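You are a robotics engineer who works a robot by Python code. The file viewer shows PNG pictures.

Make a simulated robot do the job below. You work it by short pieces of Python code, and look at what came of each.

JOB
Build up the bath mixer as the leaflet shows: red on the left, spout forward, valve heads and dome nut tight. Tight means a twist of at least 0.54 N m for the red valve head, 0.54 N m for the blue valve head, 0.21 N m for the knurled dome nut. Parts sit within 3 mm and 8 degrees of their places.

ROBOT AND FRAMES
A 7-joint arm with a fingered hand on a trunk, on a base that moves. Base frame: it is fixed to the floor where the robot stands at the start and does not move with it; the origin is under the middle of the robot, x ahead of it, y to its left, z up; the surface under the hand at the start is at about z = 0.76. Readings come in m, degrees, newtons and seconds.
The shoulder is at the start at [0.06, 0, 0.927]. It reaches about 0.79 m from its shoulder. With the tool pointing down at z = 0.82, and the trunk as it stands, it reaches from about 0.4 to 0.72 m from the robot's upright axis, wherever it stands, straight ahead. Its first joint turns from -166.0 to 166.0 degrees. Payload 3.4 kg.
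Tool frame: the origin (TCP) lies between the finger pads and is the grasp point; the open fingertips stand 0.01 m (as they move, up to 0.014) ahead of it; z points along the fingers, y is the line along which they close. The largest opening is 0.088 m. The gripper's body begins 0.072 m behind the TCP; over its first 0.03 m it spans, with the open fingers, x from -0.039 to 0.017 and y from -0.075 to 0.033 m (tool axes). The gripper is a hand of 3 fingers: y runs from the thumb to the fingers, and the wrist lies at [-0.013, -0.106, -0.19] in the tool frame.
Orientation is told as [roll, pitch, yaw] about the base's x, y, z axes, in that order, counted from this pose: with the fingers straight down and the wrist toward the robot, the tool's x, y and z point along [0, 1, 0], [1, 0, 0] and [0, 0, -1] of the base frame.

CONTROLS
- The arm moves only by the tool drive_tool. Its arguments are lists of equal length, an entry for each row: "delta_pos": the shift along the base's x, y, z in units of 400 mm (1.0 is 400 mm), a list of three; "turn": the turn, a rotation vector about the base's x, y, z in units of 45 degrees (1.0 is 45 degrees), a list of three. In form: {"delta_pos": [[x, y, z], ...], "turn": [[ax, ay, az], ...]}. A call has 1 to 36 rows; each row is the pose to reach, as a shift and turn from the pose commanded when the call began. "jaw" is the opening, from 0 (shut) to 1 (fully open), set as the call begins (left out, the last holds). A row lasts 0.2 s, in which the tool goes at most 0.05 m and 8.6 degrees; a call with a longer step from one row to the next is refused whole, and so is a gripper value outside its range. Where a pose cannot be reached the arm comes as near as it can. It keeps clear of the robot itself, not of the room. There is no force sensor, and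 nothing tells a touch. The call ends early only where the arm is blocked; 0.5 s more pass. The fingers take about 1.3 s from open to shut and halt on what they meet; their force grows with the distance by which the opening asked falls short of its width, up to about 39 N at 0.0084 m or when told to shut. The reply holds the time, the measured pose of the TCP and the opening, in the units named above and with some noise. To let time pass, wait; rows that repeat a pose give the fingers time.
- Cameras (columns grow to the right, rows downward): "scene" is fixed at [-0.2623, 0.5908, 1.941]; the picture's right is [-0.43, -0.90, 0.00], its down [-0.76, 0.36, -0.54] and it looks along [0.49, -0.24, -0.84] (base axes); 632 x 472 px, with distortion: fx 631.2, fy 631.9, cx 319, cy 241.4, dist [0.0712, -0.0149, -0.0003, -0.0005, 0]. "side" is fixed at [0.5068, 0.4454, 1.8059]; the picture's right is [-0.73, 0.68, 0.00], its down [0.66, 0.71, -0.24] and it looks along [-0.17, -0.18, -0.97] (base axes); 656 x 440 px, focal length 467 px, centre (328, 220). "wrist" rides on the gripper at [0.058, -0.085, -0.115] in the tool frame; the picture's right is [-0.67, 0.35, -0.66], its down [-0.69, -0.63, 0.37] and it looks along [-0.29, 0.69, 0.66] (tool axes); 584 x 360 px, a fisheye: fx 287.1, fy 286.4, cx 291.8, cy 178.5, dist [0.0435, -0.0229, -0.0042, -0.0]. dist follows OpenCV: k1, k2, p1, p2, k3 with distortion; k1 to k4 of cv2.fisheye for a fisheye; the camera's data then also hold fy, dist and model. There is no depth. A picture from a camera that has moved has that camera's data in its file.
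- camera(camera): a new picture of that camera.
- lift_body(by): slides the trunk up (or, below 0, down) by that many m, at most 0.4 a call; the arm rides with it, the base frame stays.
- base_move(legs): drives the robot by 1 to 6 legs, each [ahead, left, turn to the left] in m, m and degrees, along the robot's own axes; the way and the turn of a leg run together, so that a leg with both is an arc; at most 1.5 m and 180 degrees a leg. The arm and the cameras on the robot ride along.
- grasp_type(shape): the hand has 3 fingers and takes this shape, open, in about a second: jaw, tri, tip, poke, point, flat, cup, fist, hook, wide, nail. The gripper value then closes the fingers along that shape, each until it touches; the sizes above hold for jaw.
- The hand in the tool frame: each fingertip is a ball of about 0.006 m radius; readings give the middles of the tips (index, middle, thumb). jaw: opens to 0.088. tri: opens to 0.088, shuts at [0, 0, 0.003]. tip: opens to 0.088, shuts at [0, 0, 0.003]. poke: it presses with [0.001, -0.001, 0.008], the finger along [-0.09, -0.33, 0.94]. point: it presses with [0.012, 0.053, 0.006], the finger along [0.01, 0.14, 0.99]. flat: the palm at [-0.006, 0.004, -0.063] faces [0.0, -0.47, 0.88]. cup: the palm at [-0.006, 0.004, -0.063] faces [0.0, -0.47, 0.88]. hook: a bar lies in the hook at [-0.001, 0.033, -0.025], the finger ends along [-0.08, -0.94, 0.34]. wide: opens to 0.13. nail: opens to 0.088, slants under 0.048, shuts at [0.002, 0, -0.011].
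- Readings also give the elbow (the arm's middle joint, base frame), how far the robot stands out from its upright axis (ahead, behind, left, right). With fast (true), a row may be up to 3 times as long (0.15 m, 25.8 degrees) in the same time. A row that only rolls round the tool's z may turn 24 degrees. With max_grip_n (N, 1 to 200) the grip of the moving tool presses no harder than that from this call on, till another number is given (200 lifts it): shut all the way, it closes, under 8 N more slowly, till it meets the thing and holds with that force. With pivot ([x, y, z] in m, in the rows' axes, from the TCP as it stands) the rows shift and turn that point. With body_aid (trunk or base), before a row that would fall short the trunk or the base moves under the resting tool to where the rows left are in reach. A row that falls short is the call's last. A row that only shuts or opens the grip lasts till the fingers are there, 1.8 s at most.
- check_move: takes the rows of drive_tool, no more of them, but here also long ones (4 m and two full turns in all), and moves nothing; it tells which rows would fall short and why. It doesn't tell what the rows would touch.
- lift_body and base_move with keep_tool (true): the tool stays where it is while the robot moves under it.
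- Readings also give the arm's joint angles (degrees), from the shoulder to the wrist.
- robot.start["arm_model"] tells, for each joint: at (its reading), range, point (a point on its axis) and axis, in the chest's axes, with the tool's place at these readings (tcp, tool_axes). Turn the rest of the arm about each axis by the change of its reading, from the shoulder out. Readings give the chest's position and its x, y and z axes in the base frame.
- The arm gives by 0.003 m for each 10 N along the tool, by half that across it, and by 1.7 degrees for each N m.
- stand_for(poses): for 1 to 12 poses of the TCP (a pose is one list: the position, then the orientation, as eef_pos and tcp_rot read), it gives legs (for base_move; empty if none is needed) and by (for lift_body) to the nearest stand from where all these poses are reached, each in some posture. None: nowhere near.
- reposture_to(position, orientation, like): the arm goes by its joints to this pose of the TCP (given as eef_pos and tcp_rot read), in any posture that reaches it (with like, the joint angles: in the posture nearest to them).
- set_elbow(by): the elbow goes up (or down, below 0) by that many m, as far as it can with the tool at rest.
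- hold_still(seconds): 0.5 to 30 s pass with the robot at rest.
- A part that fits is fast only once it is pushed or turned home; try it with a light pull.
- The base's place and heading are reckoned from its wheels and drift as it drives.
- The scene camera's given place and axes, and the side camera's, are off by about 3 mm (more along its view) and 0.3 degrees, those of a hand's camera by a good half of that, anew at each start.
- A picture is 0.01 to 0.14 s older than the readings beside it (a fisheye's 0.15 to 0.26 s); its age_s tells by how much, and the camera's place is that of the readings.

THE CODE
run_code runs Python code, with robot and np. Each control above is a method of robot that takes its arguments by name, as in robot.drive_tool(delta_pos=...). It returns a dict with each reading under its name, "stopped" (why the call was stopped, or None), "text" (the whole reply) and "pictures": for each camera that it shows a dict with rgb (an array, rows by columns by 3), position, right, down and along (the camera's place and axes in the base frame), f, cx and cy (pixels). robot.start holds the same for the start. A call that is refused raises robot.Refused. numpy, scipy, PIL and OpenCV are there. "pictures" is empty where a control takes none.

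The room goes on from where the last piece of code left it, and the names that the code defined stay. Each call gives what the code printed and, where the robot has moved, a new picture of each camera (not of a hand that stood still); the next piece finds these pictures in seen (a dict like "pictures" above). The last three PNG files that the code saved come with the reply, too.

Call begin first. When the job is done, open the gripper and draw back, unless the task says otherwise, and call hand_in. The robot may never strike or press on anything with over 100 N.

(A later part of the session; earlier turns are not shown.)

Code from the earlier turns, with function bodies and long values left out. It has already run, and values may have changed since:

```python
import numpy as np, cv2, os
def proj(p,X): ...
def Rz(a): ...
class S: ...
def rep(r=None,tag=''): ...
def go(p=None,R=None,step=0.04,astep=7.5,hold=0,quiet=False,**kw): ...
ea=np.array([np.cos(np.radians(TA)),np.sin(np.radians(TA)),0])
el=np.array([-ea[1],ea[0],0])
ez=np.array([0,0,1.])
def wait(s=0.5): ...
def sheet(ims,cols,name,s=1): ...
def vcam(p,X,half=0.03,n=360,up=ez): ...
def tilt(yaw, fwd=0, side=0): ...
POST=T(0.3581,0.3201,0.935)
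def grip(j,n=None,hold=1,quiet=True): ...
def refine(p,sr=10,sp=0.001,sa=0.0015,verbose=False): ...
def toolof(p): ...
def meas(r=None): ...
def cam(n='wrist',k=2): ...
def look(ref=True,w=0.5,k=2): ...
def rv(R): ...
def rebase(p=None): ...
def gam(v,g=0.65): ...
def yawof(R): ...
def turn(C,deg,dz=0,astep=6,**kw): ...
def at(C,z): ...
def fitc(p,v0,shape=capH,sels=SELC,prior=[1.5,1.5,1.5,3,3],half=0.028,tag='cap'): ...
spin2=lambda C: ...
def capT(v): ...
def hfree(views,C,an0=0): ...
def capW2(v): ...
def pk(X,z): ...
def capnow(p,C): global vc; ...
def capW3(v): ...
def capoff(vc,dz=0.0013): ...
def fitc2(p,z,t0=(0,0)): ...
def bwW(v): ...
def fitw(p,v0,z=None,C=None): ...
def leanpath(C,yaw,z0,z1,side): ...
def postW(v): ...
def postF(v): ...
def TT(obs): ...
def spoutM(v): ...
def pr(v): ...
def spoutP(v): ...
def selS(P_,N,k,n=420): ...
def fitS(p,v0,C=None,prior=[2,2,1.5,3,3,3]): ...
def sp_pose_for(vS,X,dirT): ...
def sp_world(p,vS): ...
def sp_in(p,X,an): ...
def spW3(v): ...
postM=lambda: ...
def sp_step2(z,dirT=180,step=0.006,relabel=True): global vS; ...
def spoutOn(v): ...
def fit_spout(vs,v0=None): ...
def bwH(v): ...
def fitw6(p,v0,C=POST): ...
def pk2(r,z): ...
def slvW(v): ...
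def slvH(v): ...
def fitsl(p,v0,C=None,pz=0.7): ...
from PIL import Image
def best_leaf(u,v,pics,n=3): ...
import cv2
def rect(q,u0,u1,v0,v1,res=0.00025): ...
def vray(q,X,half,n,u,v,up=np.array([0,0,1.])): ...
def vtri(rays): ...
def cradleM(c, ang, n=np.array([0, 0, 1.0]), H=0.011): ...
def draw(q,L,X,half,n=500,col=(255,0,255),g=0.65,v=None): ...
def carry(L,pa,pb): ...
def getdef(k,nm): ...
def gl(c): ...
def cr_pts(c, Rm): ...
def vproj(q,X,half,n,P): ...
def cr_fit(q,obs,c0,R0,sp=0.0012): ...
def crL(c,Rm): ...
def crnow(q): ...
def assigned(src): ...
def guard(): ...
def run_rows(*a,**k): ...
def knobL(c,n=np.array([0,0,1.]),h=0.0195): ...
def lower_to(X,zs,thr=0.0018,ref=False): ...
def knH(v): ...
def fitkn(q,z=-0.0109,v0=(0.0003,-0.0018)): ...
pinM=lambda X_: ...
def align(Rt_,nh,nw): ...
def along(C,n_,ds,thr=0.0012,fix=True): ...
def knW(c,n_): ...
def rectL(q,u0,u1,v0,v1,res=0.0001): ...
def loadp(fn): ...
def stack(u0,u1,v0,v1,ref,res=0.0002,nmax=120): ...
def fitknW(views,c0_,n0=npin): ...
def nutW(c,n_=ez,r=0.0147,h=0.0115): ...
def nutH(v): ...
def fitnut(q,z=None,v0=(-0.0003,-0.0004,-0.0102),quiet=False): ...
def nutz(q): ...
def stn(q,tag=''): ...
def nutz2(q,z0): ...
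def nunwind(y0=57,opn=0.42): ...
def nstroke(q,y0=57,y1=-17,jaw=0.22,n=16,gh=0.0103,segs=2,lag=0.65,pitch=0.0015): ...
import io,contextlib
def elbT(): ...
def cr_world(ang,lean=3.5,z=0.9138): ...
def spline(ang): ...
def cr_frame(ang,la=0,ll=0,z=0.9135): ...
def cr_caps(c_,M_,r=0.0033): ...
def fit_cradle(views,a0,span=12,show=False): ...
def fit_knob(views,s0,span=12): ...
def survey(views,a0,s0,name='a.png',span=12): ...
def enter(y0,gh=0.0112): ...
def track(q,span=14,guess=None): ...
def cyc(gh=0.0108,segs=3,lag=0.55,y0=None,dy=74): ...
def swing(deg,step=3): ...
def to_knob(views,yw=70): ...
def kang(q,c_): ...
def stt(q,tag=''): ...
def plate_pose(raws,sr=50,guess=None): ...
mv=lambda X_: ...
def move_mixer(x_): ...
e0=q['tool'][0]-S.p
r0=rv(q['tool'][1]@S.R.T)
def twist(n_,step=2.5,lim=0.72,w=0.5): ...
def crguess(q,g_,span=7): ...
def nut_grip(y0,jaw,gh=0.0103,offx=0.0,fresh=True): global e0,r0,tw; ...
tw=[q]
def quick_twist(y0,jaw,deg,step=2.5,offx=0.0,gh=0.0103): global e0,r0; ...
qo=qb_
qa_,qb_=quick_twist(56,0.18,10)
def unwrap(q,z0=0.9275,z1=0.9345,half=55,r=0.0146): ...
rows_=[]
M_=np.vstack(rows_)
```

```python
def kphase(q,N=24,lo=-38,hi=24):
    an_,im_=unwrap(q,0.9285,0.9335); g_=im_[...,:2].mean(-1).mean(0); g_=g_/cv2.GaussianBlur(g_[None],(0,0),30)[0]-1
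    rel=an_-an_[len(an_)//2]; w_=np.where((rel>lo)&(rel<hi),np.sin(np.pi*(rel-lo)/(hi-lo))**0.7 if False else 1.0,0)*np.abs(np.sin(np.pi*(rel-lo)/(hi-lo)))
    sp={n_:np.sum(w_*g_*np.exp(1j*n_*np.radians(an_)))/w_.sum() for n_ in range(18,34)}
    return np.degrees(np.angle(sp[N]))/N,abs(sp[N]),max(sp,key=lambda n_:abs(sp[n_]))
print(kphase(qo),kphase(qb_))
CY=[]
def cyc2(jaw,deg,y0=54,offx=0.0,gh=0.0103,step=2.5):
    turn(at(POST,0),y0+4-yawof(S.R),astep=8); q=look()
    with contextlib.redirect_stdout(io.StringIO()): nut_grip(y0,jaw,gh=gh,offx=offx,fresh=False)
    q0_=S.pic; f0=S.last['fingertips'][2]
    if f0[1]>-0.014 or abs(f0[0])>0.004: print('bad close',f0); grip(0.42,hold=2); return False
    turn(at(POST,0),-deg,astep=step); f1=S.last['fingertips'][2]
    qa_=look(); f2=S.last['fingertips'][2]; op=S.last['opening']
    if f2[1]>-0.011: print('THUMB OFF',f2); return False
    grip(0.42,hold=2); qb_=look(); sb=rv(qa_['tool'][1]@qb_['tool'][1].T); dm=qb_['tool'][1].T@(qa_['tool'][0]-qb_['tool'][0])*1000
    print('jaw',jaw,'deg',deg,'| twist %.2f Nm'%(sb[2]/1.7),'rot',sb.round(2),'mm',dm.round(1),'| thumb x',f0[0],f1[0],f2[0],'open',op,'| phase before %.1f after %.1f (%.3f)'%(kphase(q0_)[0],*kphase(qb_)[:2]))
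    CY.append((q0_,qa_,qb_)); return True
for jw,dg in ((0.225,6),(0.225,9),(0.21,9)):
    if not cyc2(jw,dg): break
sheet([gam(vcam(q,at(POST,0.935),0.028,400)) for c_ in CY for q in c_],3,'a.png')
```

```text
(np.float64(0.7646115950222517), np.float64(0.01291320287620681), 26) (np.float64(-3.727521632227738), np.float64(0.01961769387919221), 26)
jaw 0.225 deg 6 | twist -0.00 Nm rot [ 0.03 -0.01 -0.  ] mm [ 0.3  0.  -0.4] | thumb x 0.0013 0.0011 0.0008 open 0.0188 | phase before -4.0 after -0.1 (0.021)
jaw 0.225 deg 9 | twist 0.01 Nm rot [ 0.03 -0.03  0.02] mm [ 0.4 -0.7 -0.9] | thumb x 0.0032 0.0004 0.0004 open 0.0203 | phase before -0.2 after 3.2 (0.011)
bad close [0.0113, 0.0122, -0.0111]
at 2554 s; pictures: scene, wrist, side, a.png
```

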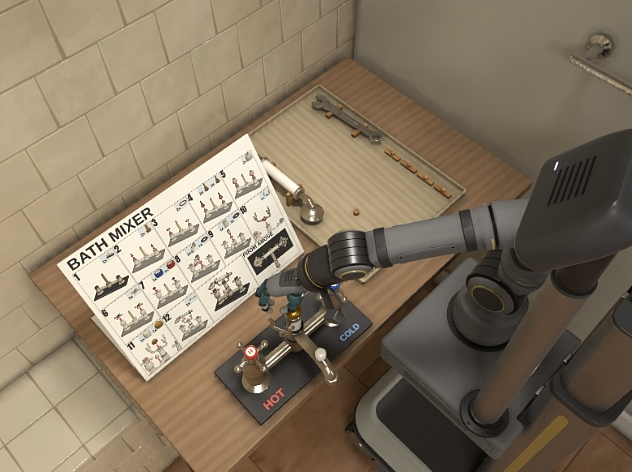

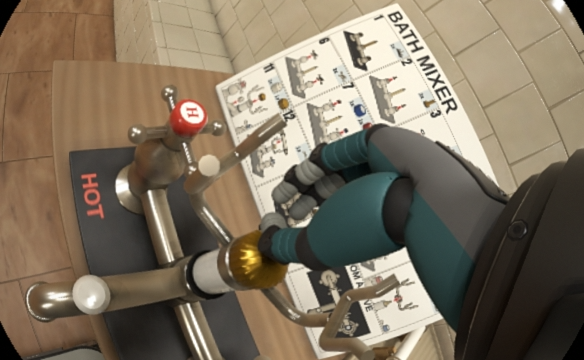

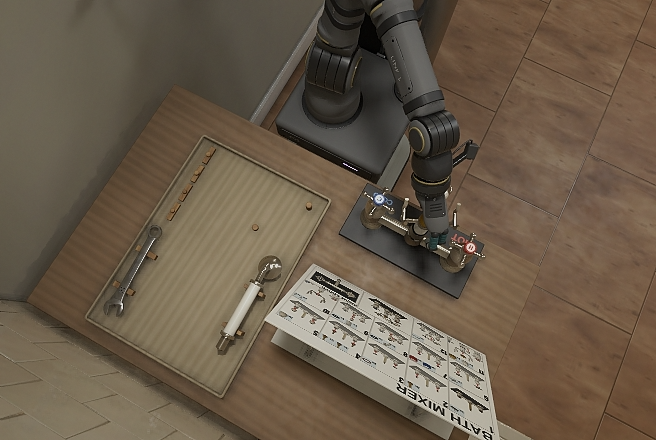

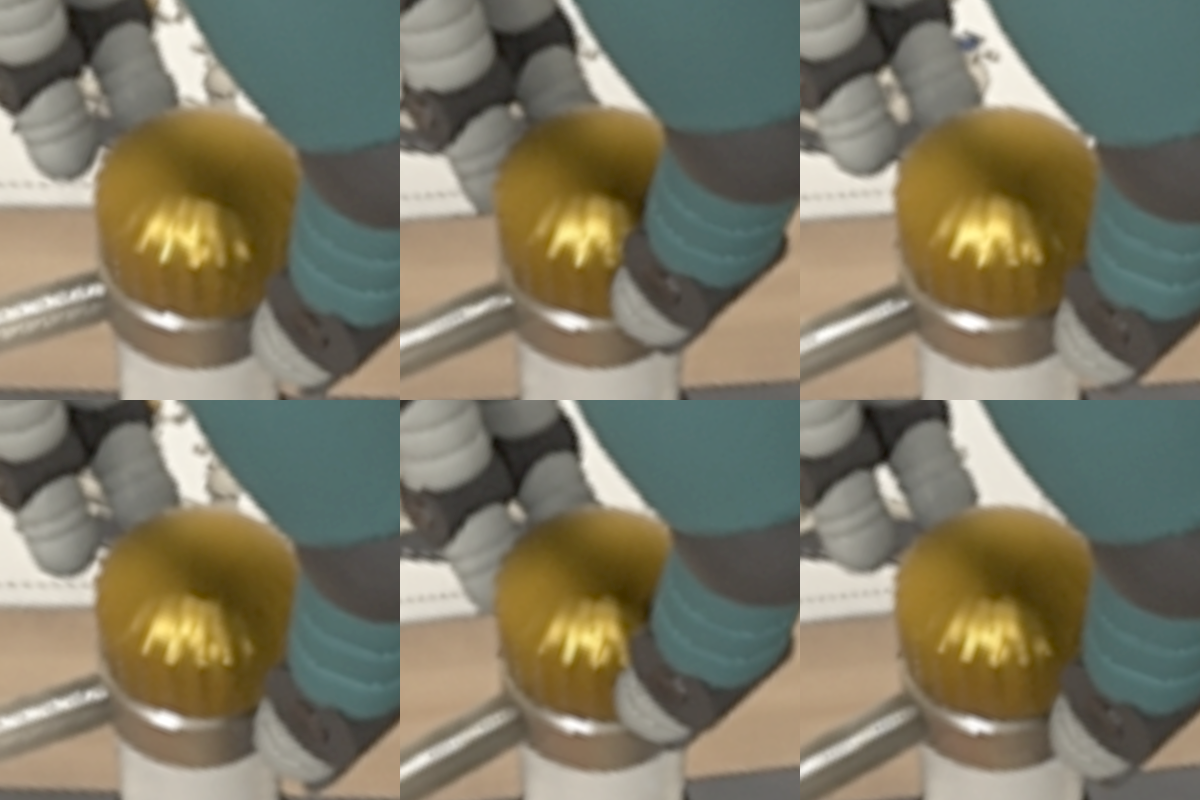

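```python
print(S.last['text']); rep()
go(S.p+ez*0.016,S.R,step=0.008); print(S.last['fingertips'])
q=look(); print(((q['tool'][0]-S.p)*1000).round(1),rv(q['tool'][1]@S.R.T).round(2),S.last['fingertips'],q['nlm'],q['dx'])
print(S.last['text'])
```

```text
time_s: 2554.1
eef_pos: [0.2242, 0.4288, 0.9418]
tcp_rot: [0.6, -0.9, 53.9]
opening: 0.0349
shape: tri
fingertips: [[0.0066, 0.0239, 0.0045], [-0.0065, 0.0242, 0.0038], [0.0048, 0.0003, -0.0034]]
joint angles: [-7.2, -15.4, 45.7, 117.4, -1.6, 37.1, 21.6]
elbow: [0.0615, 0.0424, 1.1857]
joints allow a turn about the tool's z of: [50.0, -160.0]
trunk travel left (down, up): [-0.402, 0.188]
robot x, y, heading: [0.0557, 0.0203, 19.1]
stands out: [0.345, 0.275, 0.371, 0.281]
chest position: [0.0553, 0.0231, 0.9288]
chest axes: [[0.9465, 0.3227, -0.002], [-0.3227, 0.9465, -0.0041], [0.0005, 0.0045, 1.0]]
 t 2554.1 pos [0.2242, 0.4288, 0.9418] rot [0.6, -0.9, 53.9] open 0.0349 err mm [ 6.5 10.6  6. ] deg [ 1.1 -0.  -0.3] q [-7.2, -15.4, 45.7, 117.4, -1.6, 37.1, 21.6] 
 t 2555.1 pos [0.2216, 0.4259, 0.9475] rot [0.4, -0.2, 53.8] open 0.0419 err mm [ 3.9  7.7 -4.3] deg [ 0.4  0.2 -0.4] q [-7.9, -16.2, 44.8, 116.7, -0.6, 39.1, 20.6] 
[[0.0066, 0.0239, 0.0045], [-0.0065, 0.0242, 0.0038], [0.0054, -0.0062, -0.0034]]
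[1.4 1.4 0.5] [ 0.01  0.28 -0.12] [[0.0066, 0.0239, 0.0045], [-0.0065, 0.0242, 0.0038], [-0.0009, -0.0144, -0.0017]] 60 [ 0.0008  0.0031  0.001  -0.0014  0.0037  0.0006]
time_s: 2555.6
eef_pos: [0.2208, 0.4214, 0.9518]
tcp_rot: [0.3, -0.2, 53.9]
opening: 0.0421
shape: tri
fingertips: [[0.0066, 0.0239, 0.0045], [-0.0065, 0.0242, 0.0038], [-0.0009, -0.0144, -0.0017]]
joint angles: [-8.1, -16.5, 44.4, 116.4, -0.3, 39.9, 20.1]
elbow: [0.0558, 0.036, 1.1862]
trunk travel left (down, up): [-0.402, 0.188]
robot x, y, heading: [0.0557, 0.0202, 19.1]
stands out: [0.339, 0.275, 0.366, 0.281]
chest position: [0.0539, 0.0223, 0.9295]
chest axes: [[0.9465, 0.3226, -0.0005], [-0.3226, 0.9465, -0.0026], [-0.0003, 0.0027, 1.0]]
at 2556 s; pictures: scene, wrist, side
```

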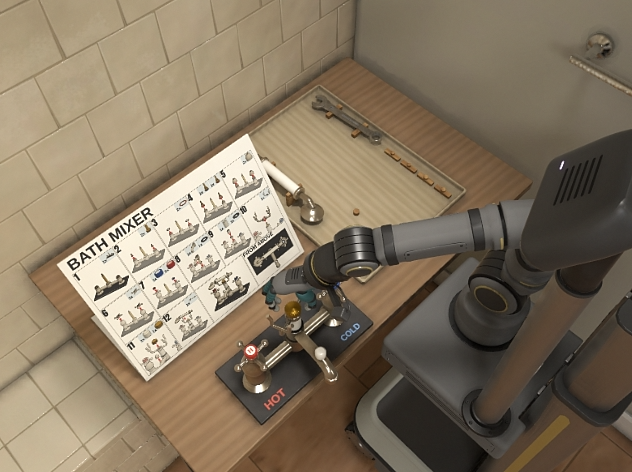

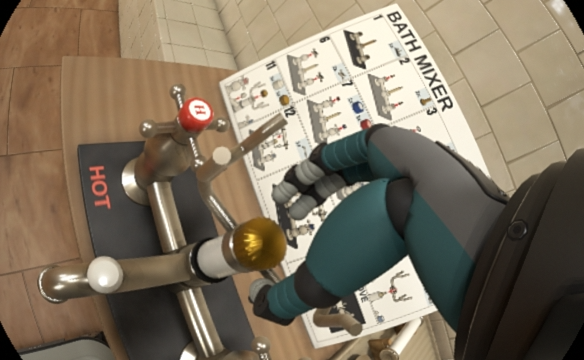

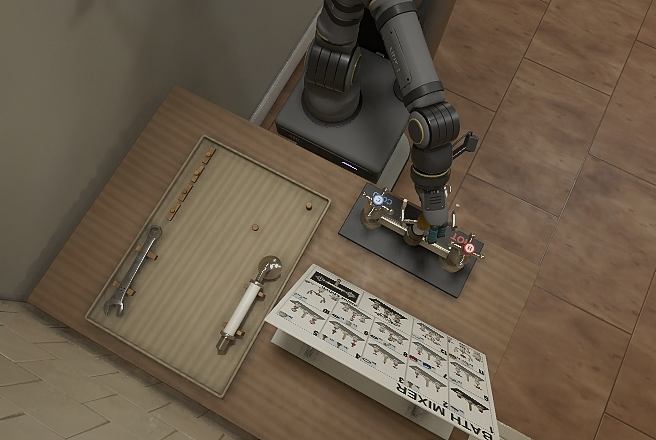

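```python
def strip(qs_,name='b.png'):
    rows_=[]
    for q in qs_:
        an_,im_=unwrap(q,0.9285,0.9345); g_=im_[...,:2].mean(-1); g_=g_/cv2.GaussianBlur(g_,(0,0),24)-1
        can=np.zeros((28,560)); i0=int((an_[0]-120)%360*4); n_=min(len(an_),560-i0); can[:,i0:i0+n_]=g_[:,:n_]
        rows_.append(np.vstack([can,np.ones((2,560))]))
        print(' '.join('N%d %.1f(%.3f)'%(N_,*kphase(q,N_)[:2]) for N_ in (24,26,28)))
    M_=np.vstack(rows_); Image.fromarray(np.clip(128+M_*900,0,255).astype(np.uint8)).resize((1680,M_.shape[0]*3)).save(name)
strip([qo,qb_,CY[0][0],CY[0][2],CY[1][0],CY[1][2]])
wait(1.0); go(at(S.p,1.02),S.R,step=0.02,quiet=True); grip(0.42)
def relocate():
    raw=[]
    for w_ in [(at(POST,1.02),tilt(45)),(at(POST,1.02)-0.01*ea,tilt(70)),(at(POST,1.02)+0.01*ea-0.02*el,tilt(20))]:
        go(*w_,quiet=True); wait(0.5); raw.append(cam())
    x_,qs_=plate_pose(raw); move_mixer(x_); return qs_
qs=relocate(); survey(qs,20,-6,span=14); rep()
```

```text
N24 0.8(0.013) N26 0.4(0.015) N28 0.3(0.014)
N24 -3.7(0.020) N26 -2.9(0.021) N28 -2.1(0.018)
N24 -4.0(0.026) N26 -2.7(0.027) N28 -1.5(0.024)
N24 -0.1(0.021) N26 0.6(0.021) N28 1.2(0.017)
N24 -0.2(0.021) N26 1.1(0.021) N28 2.2(0.018)
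N24 3.2(0.011) N26 3.2(0.011) N28 2.9(0.008)
view 92 plate marks 18
view 40 plate marks 17
view 128 plate marks 18
shift a,l mm [-1.94 -2.95] rot -0.06 med res 0.26
post [0.3412 0.3216 0.935 ] from start [-16.9   1.5   0. ] MA -1.25
cradle ang 22.1 lean a 0.1 l 0.9 score 0.47
spout ang -7.2 r 80.3 knob z 882.9 score 0.75
 t 2564.1 pos [0.2334, 0.4021, 1.0208] rot [0.0, 0.0, 20.0] open 0.0375 err mm [-0.6 -0.7  0.6] deg [ 0.   0.  -0.2] q [11.1, -18.9, 62.7, 99.4, -12.9, 66.4, 55.5]
at 2564 s; pictures: scene, wrist, side, b.png, a.png
```

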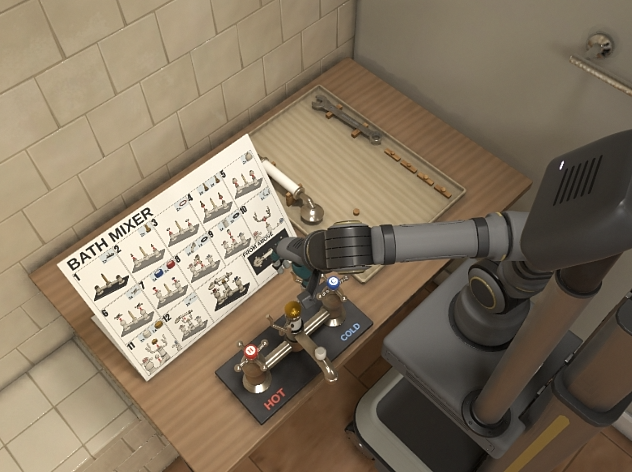

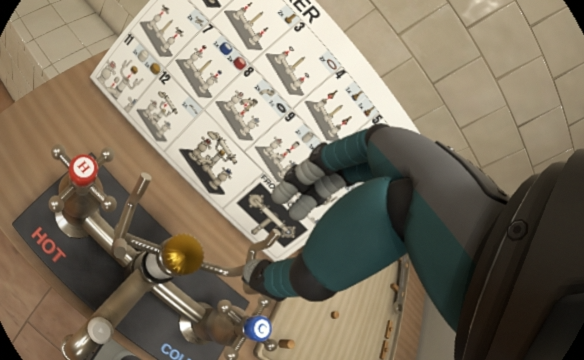

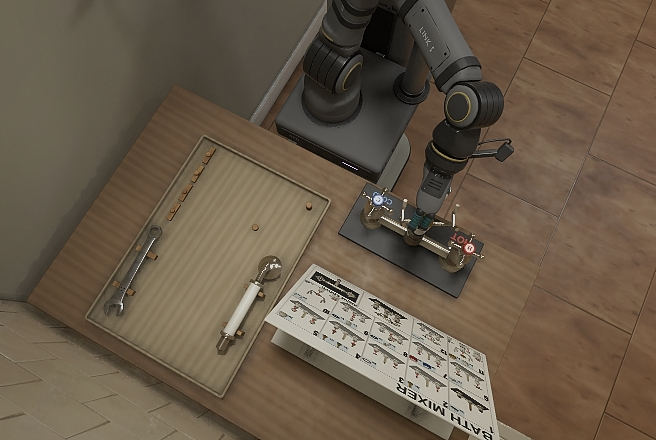

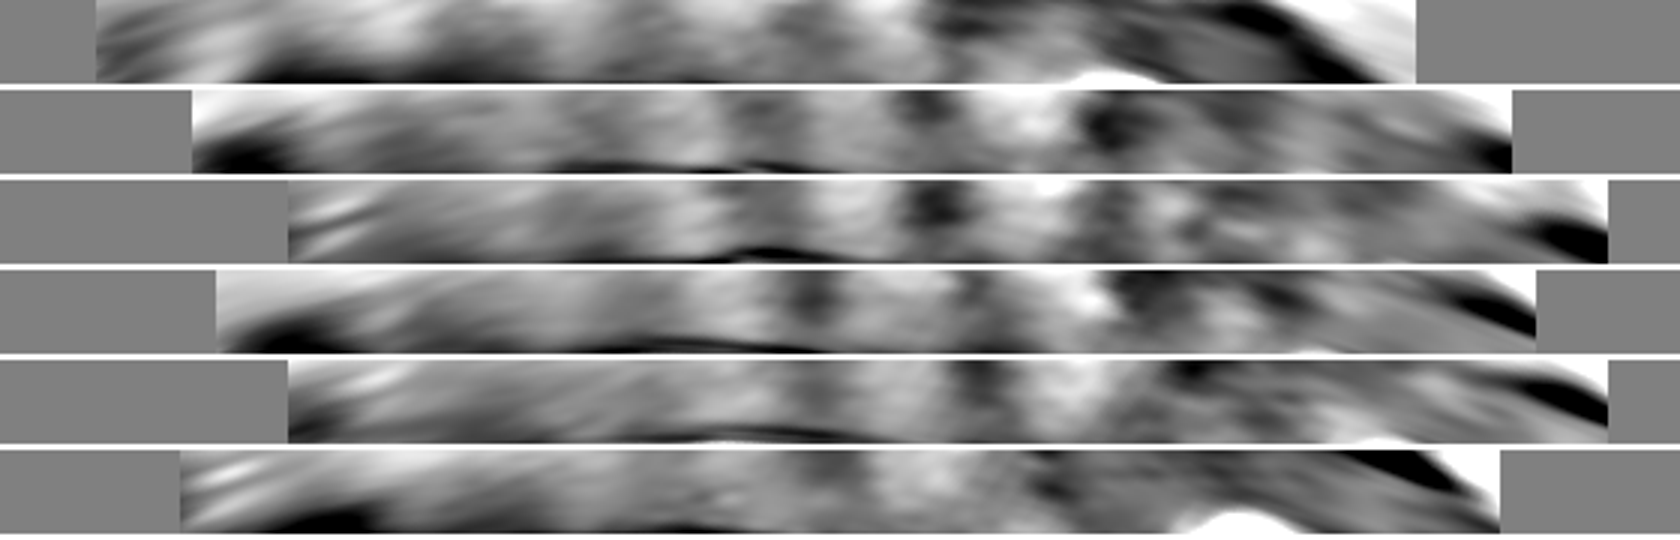

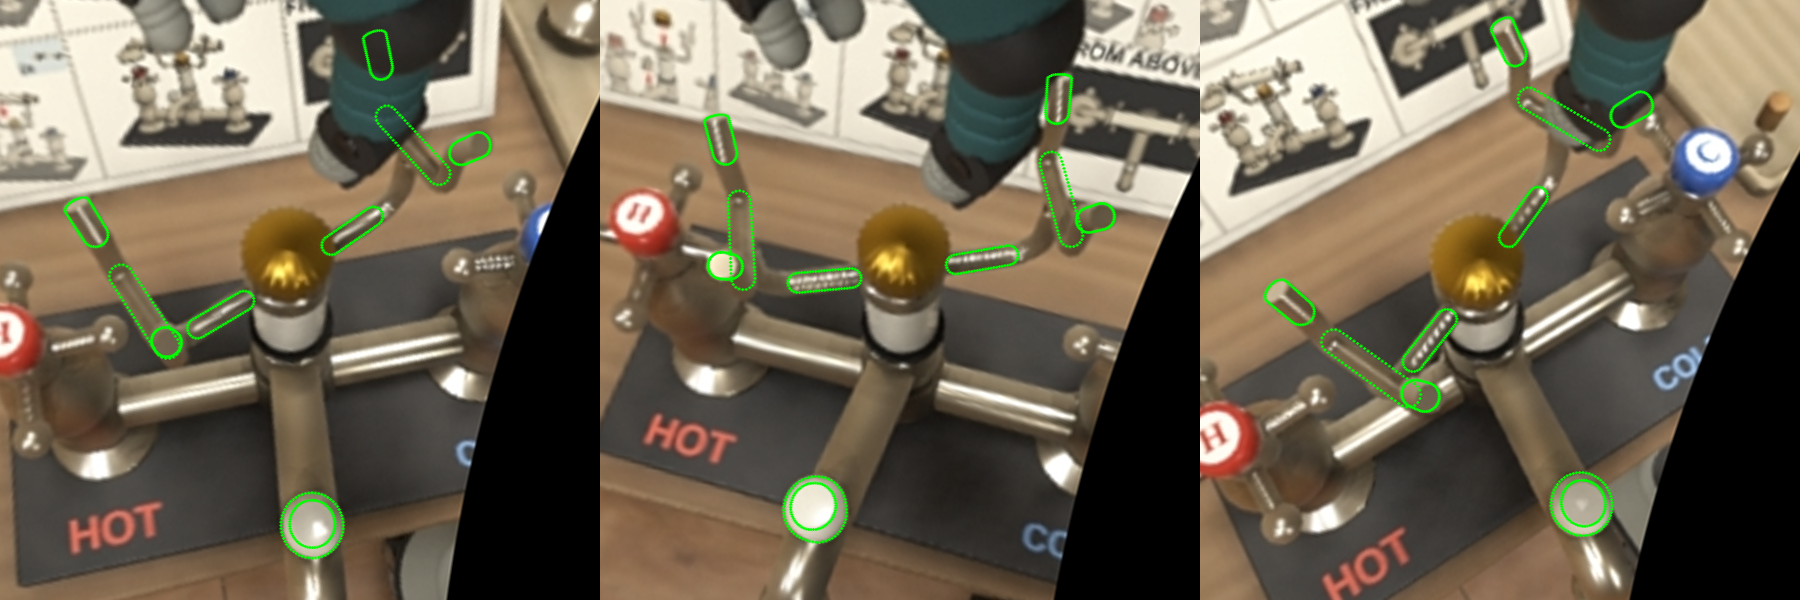

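```python
def safe_open():
    th=S.last['fingertips'][2]
    if th[1]>-0.012:
        print('thumb off, lifting',th); go(S.p+ez*0.018,S.R,step=0.018,quiet=True); wait(1.0); grip(0.42,hold=2); return False
    grip(0.42,hold=2); return True
def ngrip(y0,jaw=0.22,n=16,gh=0.0108,fresh=False):
    global e0,r0,tw
    if fresh: q=enter(y0+4,gh=gh)
    else:
        turn(at(POST,0),y0+4-yawof(S.R),astep=8); q=look()
    rebase(q); R_=tilt(y0+3); go(at(POST,S.nz+gh)+R_@np.array([0.0,-0.0002,0]),R_,quiet=True)
    turn(at(POST,0),-3); q=look()
    for _ in range(2):
        err=q['tool'][1].T@(at(POST,S.nz)-q['tool'][0])-np.array([0,0.0002,gh])
        if np.abs(err).max()<0.0006: break
        go(S.p+q['tool'][1]@err*0.9,S.R,quiet=True); q=look()
    e0=q['tool'][0]-S.p; r0=rv(q['tool'][1]@S.R.T)
    print('open: nut z %.2f'%(nutz2(q,S.nz)[0]*1000),'phase %.1f (%.3f)'%kphase(q)[:2],'post in tool',(q['tool'][1].T@(at(POST,S.nz)-q['tool'][0])*1000).round(1))
    grip(jaw,n=n,hold=1); tw=[q]; return q
def nrun(n_,step=8,lim=0.6):
    ph0=None
    for i_ in range(n_+1):
        if i_: turn(at(POST,0),-step,dz=-0.0015*step/360)
        th=S.last['fingertips'][2]
        if abs(th[0])>0.0045 or th[1]>-0.014: print('thumb',th); return 'thumb'
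        q=look(); tw.append(q); e_=S.R.T@(q['tool'][0]-S.p-e0); l_=(rv(q['tool'][1]@S.R.T)-r0)[2]; ph,am,_=kphase(q,24,-45,8); th=S.last['fingertips'][2]
        rel=(ph-yawof(S.R)); ph0=rel if ph0 is None else ph0
        print('yaw %.0f'%yawof(S.R),'e',(e_*1000).round(1),'lag %.2f'%l_,'slip %.1f (%.3f)'%((rel-ph0+7.5)%15-7.5,am),'open',S.last['opening'],'x',[round(t_[0]*1000,1) for t_ in S.last['fingertips']],'thumb y,z',th[1:])
        if abs(th[0])>0.0045 or th[1]>-0.014 or np.hypot(*e_[:2])>0.003: return 'slip'
        if l_>lim: return 'lag'
    return 'end'
def release():
    qa_=S.pic
    if not safe_open(): return None
    qb_=look(); sb=rv(qa_['tool'][1]@qb_['tool'][1].T); print('spring back',sb.round(2),'%.2f Nm'%(sb[2]/1.7),'mm',(qb_['tool'][1].T@(qa_['tool'][0]-qb_['tool'][0])*1000).round(1),'phase %.1f (%.3f)'%kphase(qb_)[:2]); return qb_
S.nz=0.9265
ngrip(72,fresh=True); print(nrun(7,lim=0.75)); qb_=release()
sheet([gam(vcam(q,at(POST,0.935),0.028,400)) for q in tw[-8:]],4,'a.png')
```

```text
open: nut z 927.66 x 0.5 s 0.52
open: nut z 927.79 phase -2.8 (0.026) post in tool [ 0.5  0.5 10.9]
yaw 72 e [-0.2 -0.   0.3] lag -0.07 slip 0.0 (0.029) open 0.0225 x [8.0, -6.3, 0.0] thumb y,z [-0.0181, 0.0026]
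yaw 64 e [0.7 0.4 0. ] lag -0.19 slip -7.1 (0.018) open 0.0229 x [7.8, -6.3, -2.1] thumb y,z [-0.0181, 0.0024]
yaw 56 e [ 0.1  0.1 -0. ] lag 0.11 slip 0.3 (0.022) open 0.0222 x [7.3, -6.8, -2.4] thumb y,z [-0.0195, 0.0018]
yaw 48 e [-1.2  0.6 -0.3] lag 0.03 slip 7.5 (0.013) open 0.0221 x [6.9, -8.0, -0.8] thumb y,z [-0.0191, 0.0018]
yaw 40 e [-1.1  0.  -0.1] lag -0.07 slip -0.1 (0.009) open 0.0218 x [7.6, -8.0, -3.4] thumb y,z [-0.0189, 0.0023]
yaw 32 e [ 1.9 -0.4 -0. ] lag 0.18 slip -6.0 (0.045) open 0.0218 x [7.2, -6.8, 4.1] thumb y,z [-0.0179, 0.0025]
yaw 24 e [ 3.  -0.8  0.3] lag 0.15 slip 1.6 (0.029) open 0.0221 x [6.1, -8.1, 0.6] thumb y,z [-0.0184, 0.0013]
slip
spring back [ 0.08 -0.02  0.16] 0.09 Nm mm [ 1.5 -0.6  0. ] phase -5.0 (0.016)
at 2585 s; pictures: scene, wrist, side, a.png
```

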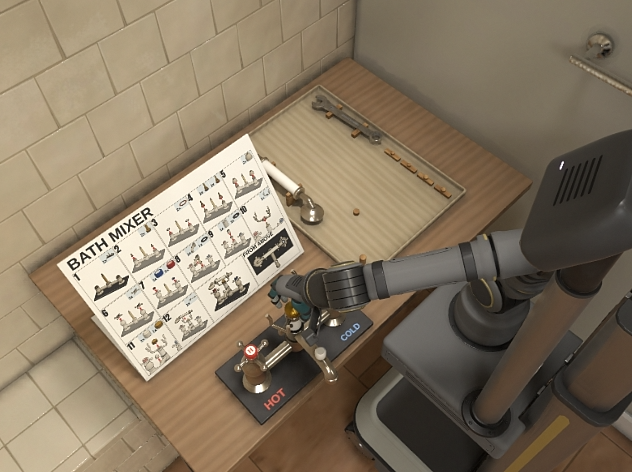

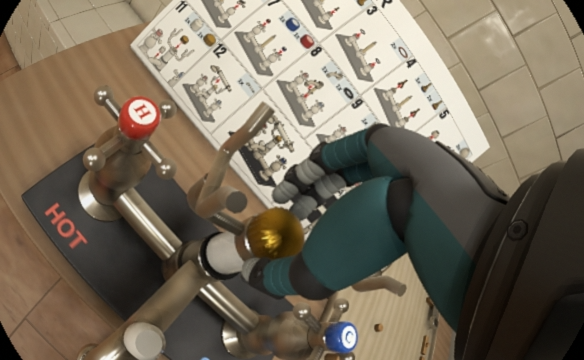

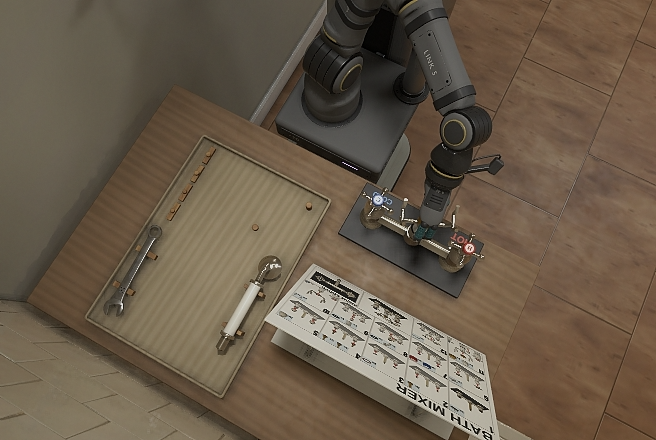

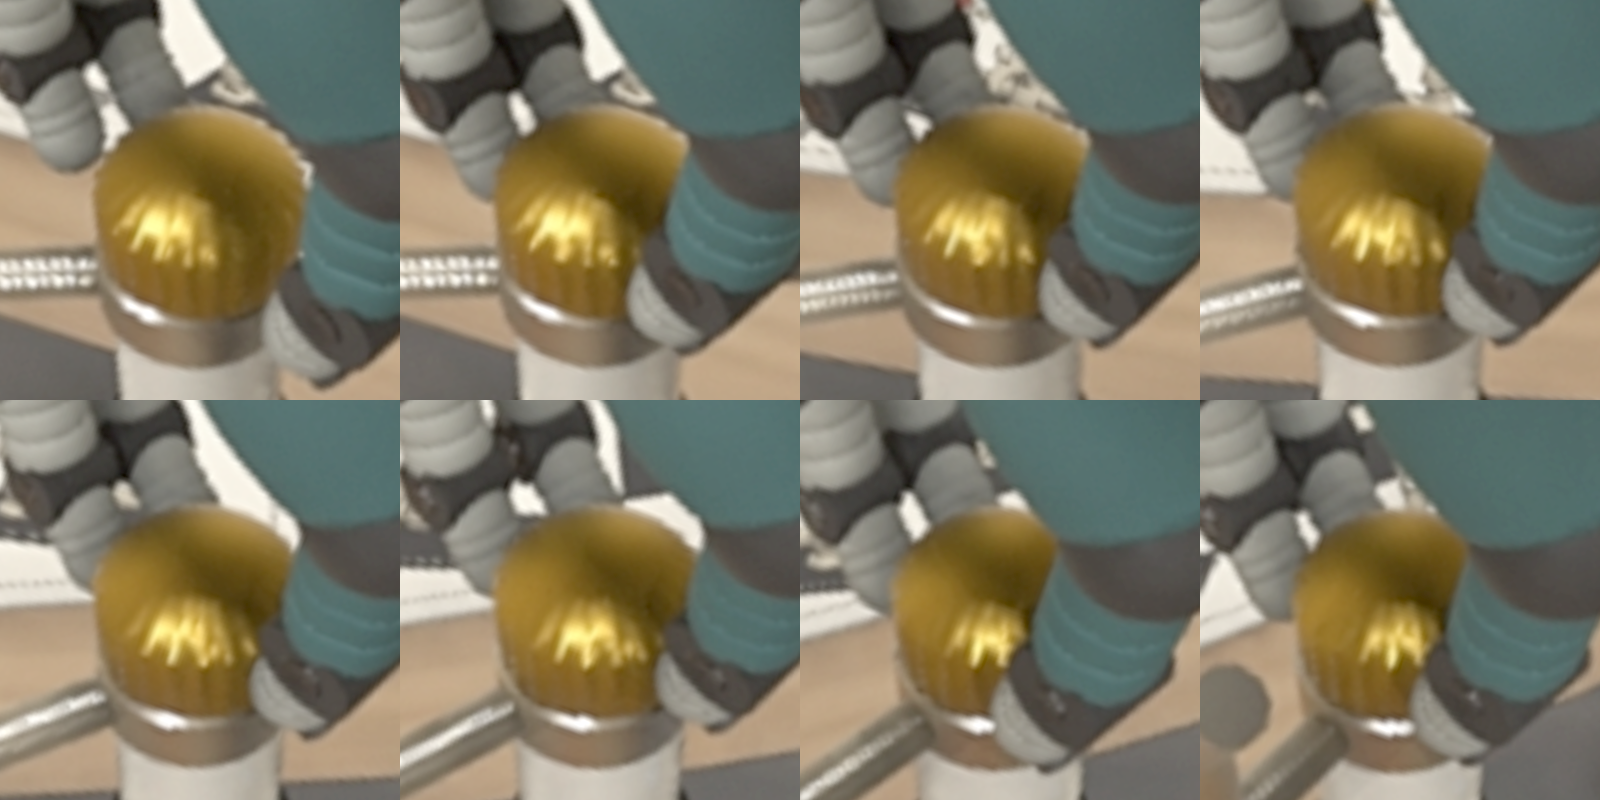

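```python
r_=robot.camera(camera='wrist'); print([k_ for k_ in r_.keys()])
q0s=ngrip(62,jaw=0.24,n=200)
ser=[]
def series(n_,tag):
    for i_ in range(n_):
        r_=robot.camera(camera='wrist'); ser.append(r_); ft=r_.get('fingertips')
        print(tag,r_.get('time_s'),r_.get('opening'),None if ft is None else (np.array(ft)*1000).round(1).tolist(),r_.get('tcp_rot'))
        if ft is not None and (abs(ft[2][0])>0.0045 or ft[2][1]>-0.014): return False
    return True
if series(8,'hold'):
    turn(at(POST,0),-6,astep=6); print(S.last['time_s'],S.last['fingertips'],S.last['tcp_rot'])
    series(8,'twisted')
wait(0.5); S.pic=look(); qb_=release()
crop=lambda r_:{'rgb':cv2.resize(np.array(r_['pictures']['wrist']['rgb'])[170:280,230:340],(330,330),interpolation=cv2.INTER_CUBIC)}
sheet([crop(r_) for r_ in ser],4,'a.png')
```

```text
['stopped', 'text', 'taken', 'pictures']
open: nut z 927.65 phase -4.6 (0.024) post in tool [-0.1  0.2 10.8]
hold None None None None
hold None None None None
hold None None None None
hold None None None None
hold None None None None
hold None None None None
hold None None None None
hold None None None None
2592.2 [[0.0075, 0.0151, 0.0022], [-0.008, 0.0165, 0.0034], [-0.0009, -0.0164, 0.0019]] [0.0, 0.0, 56.6]
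twisted None None None None
twisted None None None None
twisted None None None None
twisted None None None None
twisted None None None None
twisted None None None None
twisted None None None None
twisted None None None None
spring back [ 0.05 -0.02 -0.01] -0.01 Nm mm [-0.4  0.3 -0.8] phase -6.3 (0.024)
at 2595 s; pictures: scene, wrist, side, a.png
```

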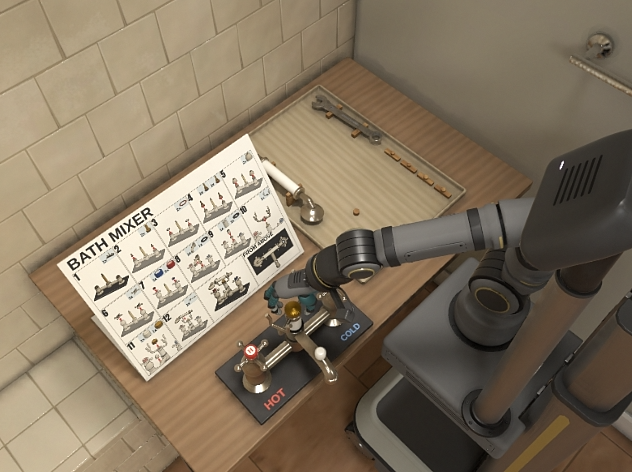

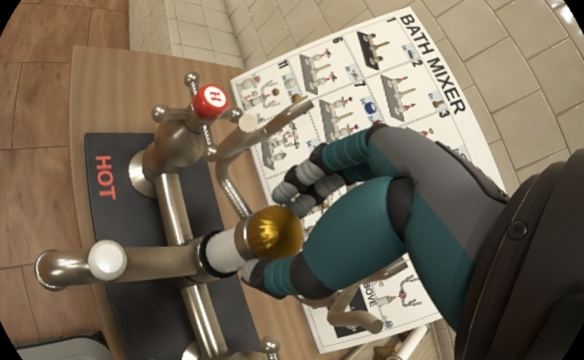

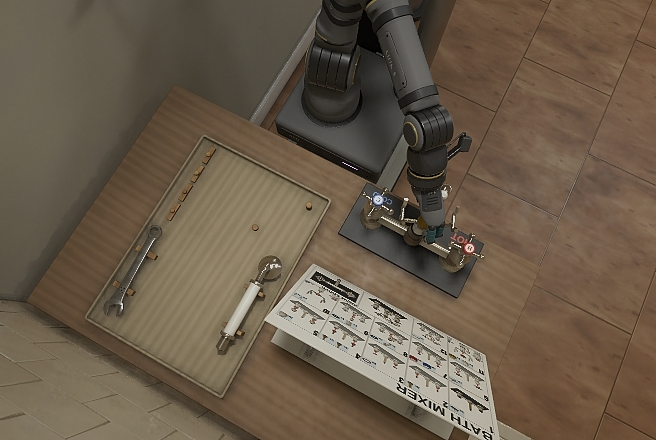

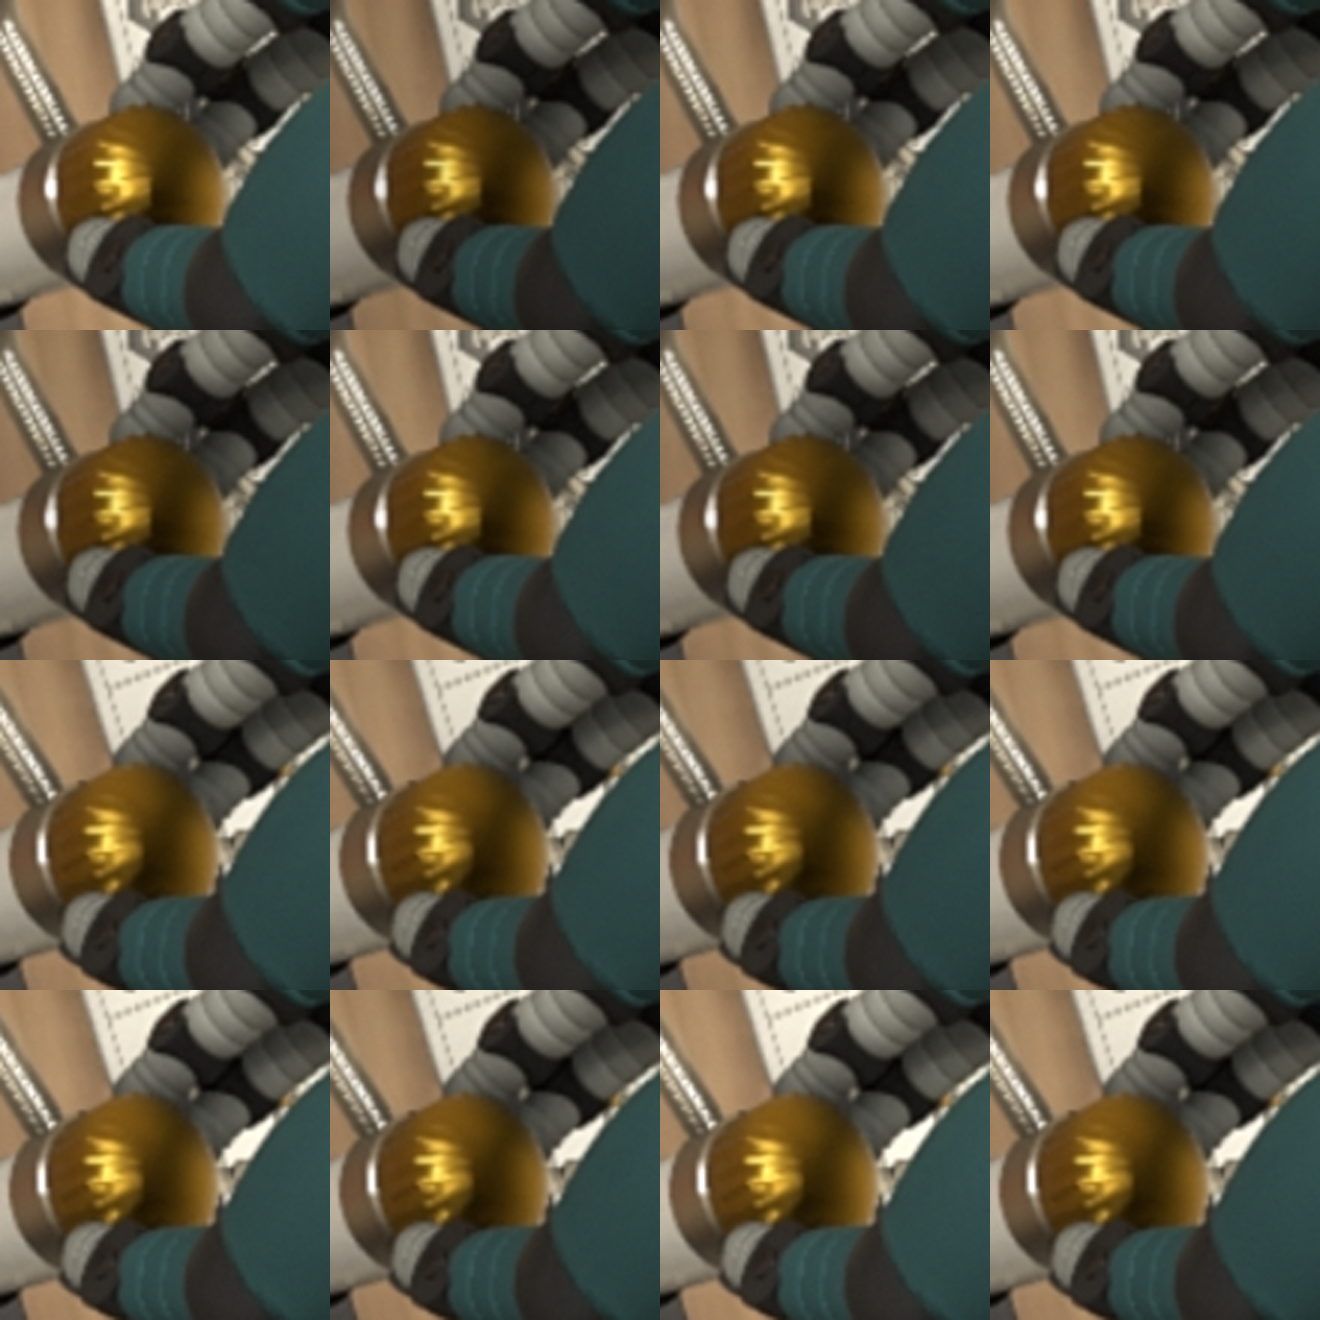

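```python
PH=[]
def centre(y0,gh,offx=0.0,opn=0.38):
    if abs(S.last['opening']-opn*0.088)>0.003: grip(opn,hold=1)
    turn(at(POST,0),y0-yawof(S.R),astep=8); q=look(); rebase(q)
    R_=tilt(y0); go(at(POST,S.nz+gh)+R_@np.array([offx,-0.0002,0]),R_,quiet=True); q=look()
    for _ in range(2):
        err=q['tool'][1].T@(at(POST,S.nz)-q['tool'][0])-np.array([-offx,0.0002,gh])
        if np.abs(err).max()<0.0006: break
        go(S.p+q['tool'][1]@err*0.8,S.R,quiet=True); q=look()
    ph,am,_=kphase(q); z_,x_,_=nutz2(q,0.927); PH.append(ph)
    print('phase %.1f (%.3f) nut z %.1f x %.1f'%(ph,am,z_*1000,x_*1000),'post in tool',(q['tool'][1].T@(at(POST,S.nz)-q['tool'][0])*1000).round(1)); return q
def ratchet(jaw,deg,step=7,n=200):
    turn(at(POST,0),-deg,astep=step,jaw=jaw,max_grip_n=n); r1=S.last; th=r1['fingertips'][2]
    qa_=cam(k=1)
    ok=safe_open(); qa_=refine(qa_); qa_['tool']=toolof(qa_)
    if not ok: return None
    qb_=look(); sb=rv(qa_['tool'][1]@qb_['tool'][1].T)
    print('   jaw',jaw,'deg',deg,'open',r1['opening'],'tips',(np.array(r1['fingertips'])*1000).round(1).tolist(),'| read lag %.1f'%(r1['tcp_rot'][2]-S.last['tcp_rot'][2]),'pic lag %.2f'%sb[2],'mm',(qb_['tool'][1].T@(qa_['tool'][0]-qb_['tool'][0])*1000).round(1))
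    return qa_
shots=[]
for jw,dg in ((0.22,12),(0.21,12),(0.20,12)):
    q=centre(60,0.0112,opn=0.42); qa_=ratchet(jw,dg,step=6)
    if qa_ is None: break
    shots+=[q,qa_]
else:
    q=centre(60,0.0112,opn=0.42); shots.append(q)
sheet([gam(vcam(q,at(POST,0.935),0.028,400)) for q in shots],4,'a.png')
```

```text
phase -6.2 (0.025) nut z 927.0 x 0.2 post in tool [-0.   0.4 11.5]
   jaw 0.22 deg 12 open 0.0247 tips [[6.8, 17.0, 3.1], [-7.0, 17.3, 3.1], [-0.5, -17.7, 2.3]] | read lag -0.2 pic lag 0.54 mm [-0.  -0.3  0.6]
phase -5.9 (0.019) nut z 926.9 x 0.2 post in tool [ 0.  -0.3 11.4]
   jaw 0.21 deg 12 open 0.024 tips [[8.2, 18.4, 4.6], [-6.2, 18.2, 3.7], [-1.3, -21.6, 3.4]] | read lag 0.0 pic lag 0.45 mm [-0.1 -0.1 -0.4]
phase -6.2 (0.021) nut z 926.9 x 0.1 post in tool [ 0.5  0.8 10.7]
   jaw 0.2 deg 12 open 0.023 tips [[6.4, 16.9, 2.9], [-8.1, 16.1, 3.0], [-0.6, -17.7, 2.2]] | read lag 0.0 pic lag 0.53 mm [ 0.1 -0.4 -0.6]
phase 4.4 (0.026) nut z 926.9 x 0.3 post in tool [-0.2  0.3 10.6]
at 2616 s; pictures: scene, wrist, side, a.png
```

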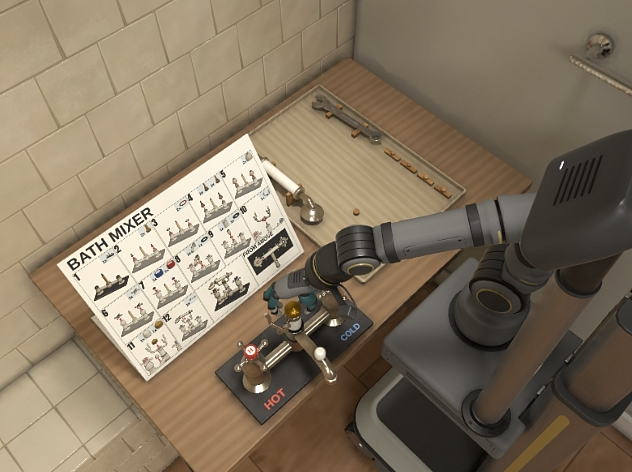

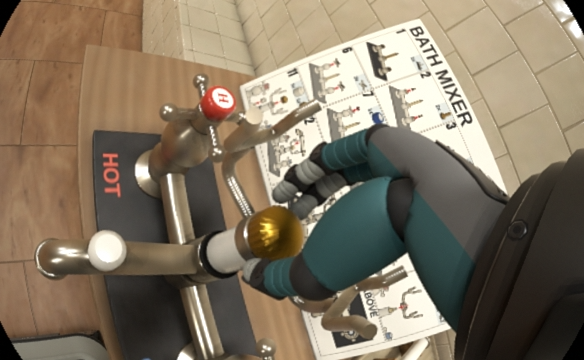

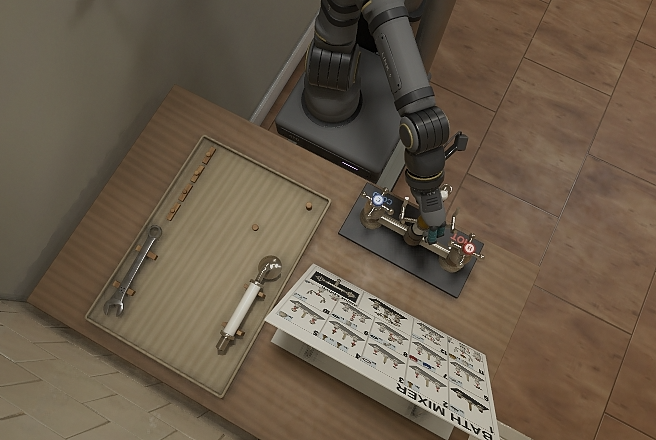

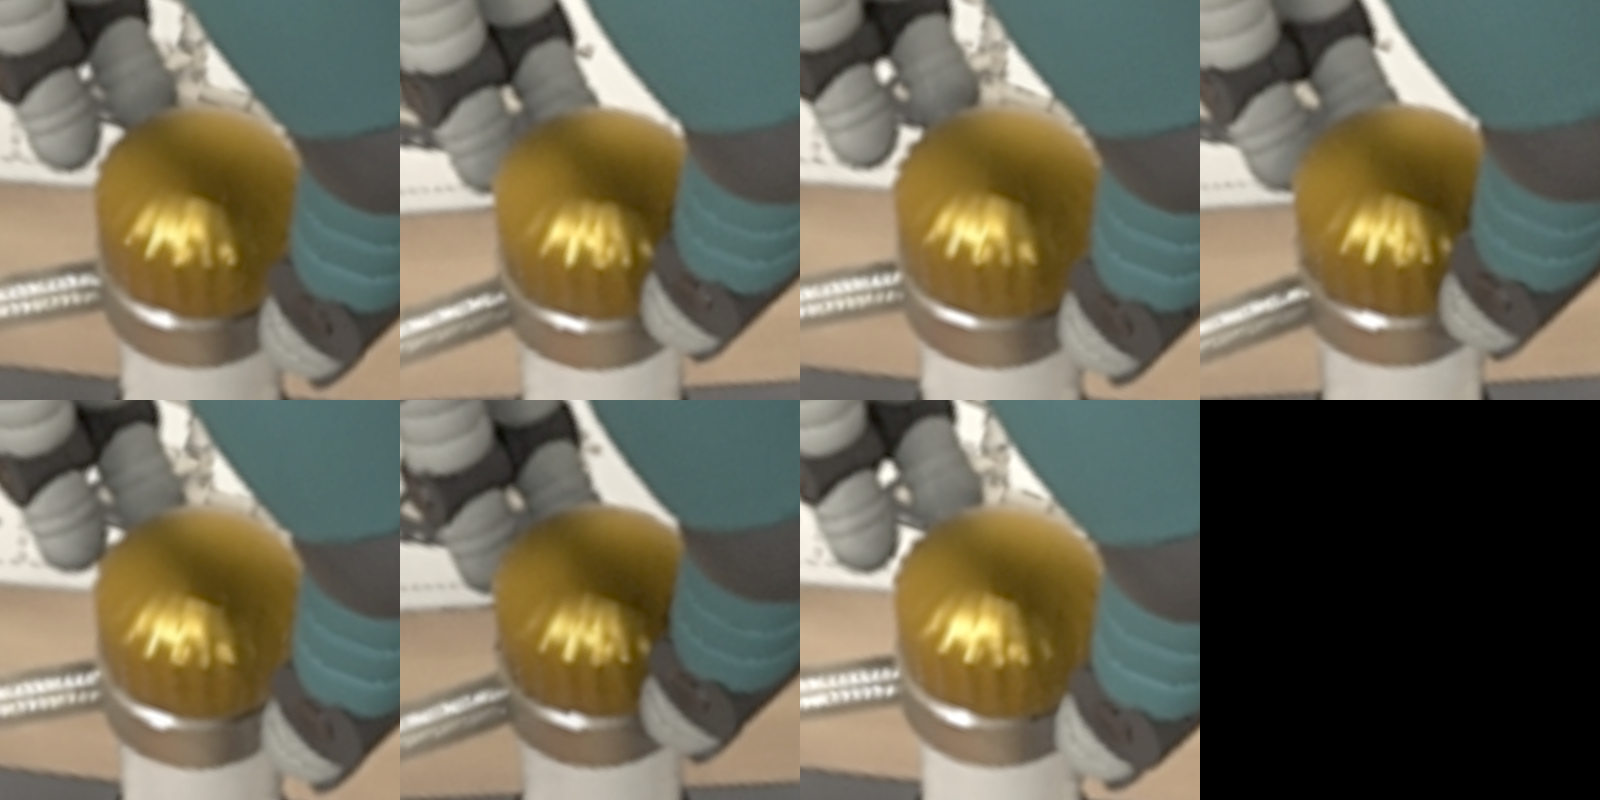

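```python
def lagcurve(deg,tag):
    n_=max(1,int(np.ceil(deg/8))); c_=at(POST,0); rows=[(c_+Rz(-deg*i_/n_)@(S.p-c_),Rz(-deg*i_/n_)@S.R) for i_ in range(1,n_+1)]
    run_rows(rows+rows[-1:],True); t0=S.last['time_s']; rec=[(0.0,rv(meas()[1]@S.R.T)[2],cam(k=1),S.last['fingertips'],S.last['opening'])]
    for _ in range(2):
        th=S.last['fingertips'][2]
        if abs(th[0])>0.0045 or th[1]>-0.014: break
        wait(0.5); rec.append((S.last['time_s']-t0,rv(meas()[1]@S.R.T)[2],cam(k=1),S.last['fingertips'],S.last['opening']))
    Rc_,pc_=S.R.copy(),S.p.copy(); ok=safe_open() if tag=='grip' else True
    if ok: wait(0.5); rec.append((S.last['time_s']-t0,rv(meas()[1]@S.R.T)[2],cam(k=1),S.last['fingertips'],S.last['opening']))
    out_=[]
    for t_,rl,q,ft,op in rec:
        q=refine(q); q['tool']=toolof(q); out_.append(q)
        print(tag,'t %.1f'%t_,'read %.2f'%rl,'pic %.2f'%rv(q['tool'][1]@Rc_.T)[2],'e',(Rc_.T@(q['tool'][0]-pc_)*1000).round(1),'phase %.1f'%kphase(q,24,-45,8)[0],'open',op,'x',[round(t_[0]*1000,1) for t_ in ft],'ty',ft[2][1])
    return out_ if ok else None
turn(at(POST,0),-2); lagcurve(8,'free')
q=centre(60,0.0110,opn=0.42); turn(at(POST,0),-2)
grip(0.21,n=18,hold=1); print(S.last['opening'],S.last['fingertips'])
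o_=lagcurve(8,'grip')
if o_: sheet([gam(vcam(q,at(POST,0.935),0.028,400)) for q in o_],4,'a.png')
```

```text
free t 0.0 read -0.03 pic -0.08 e [-0.6  2.5 -0.7] phase 2.4 open 0.0374 x [7.8, -8.4, 0.6] ty -0.0246
free t 0.5 read -0.03 pic 0.02 e [ 0.2  0.5 -0.7] phase 5.4 open 0.0374 x [7.8, -8.4, 0.6] ty -0.0246
free t 1.0 read -0.03 pic 0.06 e [ 0.3  0.5 -0.6] phase 5.2 open 0.0374 x [7.8, -8.4, 0.6] ty -0.0246
free t 1.5 read -0.03 pic 0.06 e [ 0.3  0.5 -0.6] phase 5.2 open 0.0374 x [7.8, -8.4, 0.6] ty -0.0246
phase 4.2 (0.024) nut z 927.3 x 0.4 post in tool [ 0.   0.2 10.5]
0.0232 [[0.0072, 0.0159, 0.0031], [-0.0065, 0.0168, 0.0023], [-0.0003, -0.0186, 0.0016]]
grip t 0.0 read 0.17 pic 0.59 e [ 1.2 -0.1  0.5] phase 4.8 open 0.0212 x [7.9, -6.5, -2.4] ty -0.0186
grip t 0.5 read 0.17 pic 0.15 e [ 0.6 -0.3  0.2] phase 4.6 open 0.0213 x [7.9, -6.5, -2.4] ty -0.0186
grip t 1.0 read 0.27 pic 0.26 e [ 0.6 -0.3  0.3] phase 4.2 open 0.0221 x [7.0, -7.9, -2.4] ty -0.0186
grip t 2.9 read -0.03 pic -0.04 e [ 0.3 -0.4  0.3] phase 4.6 open 0.0367 x [7.0, -6.6, 0.7] ty -0.0248
at 2627 s; pictures: scene, wrist, side, a.png
```

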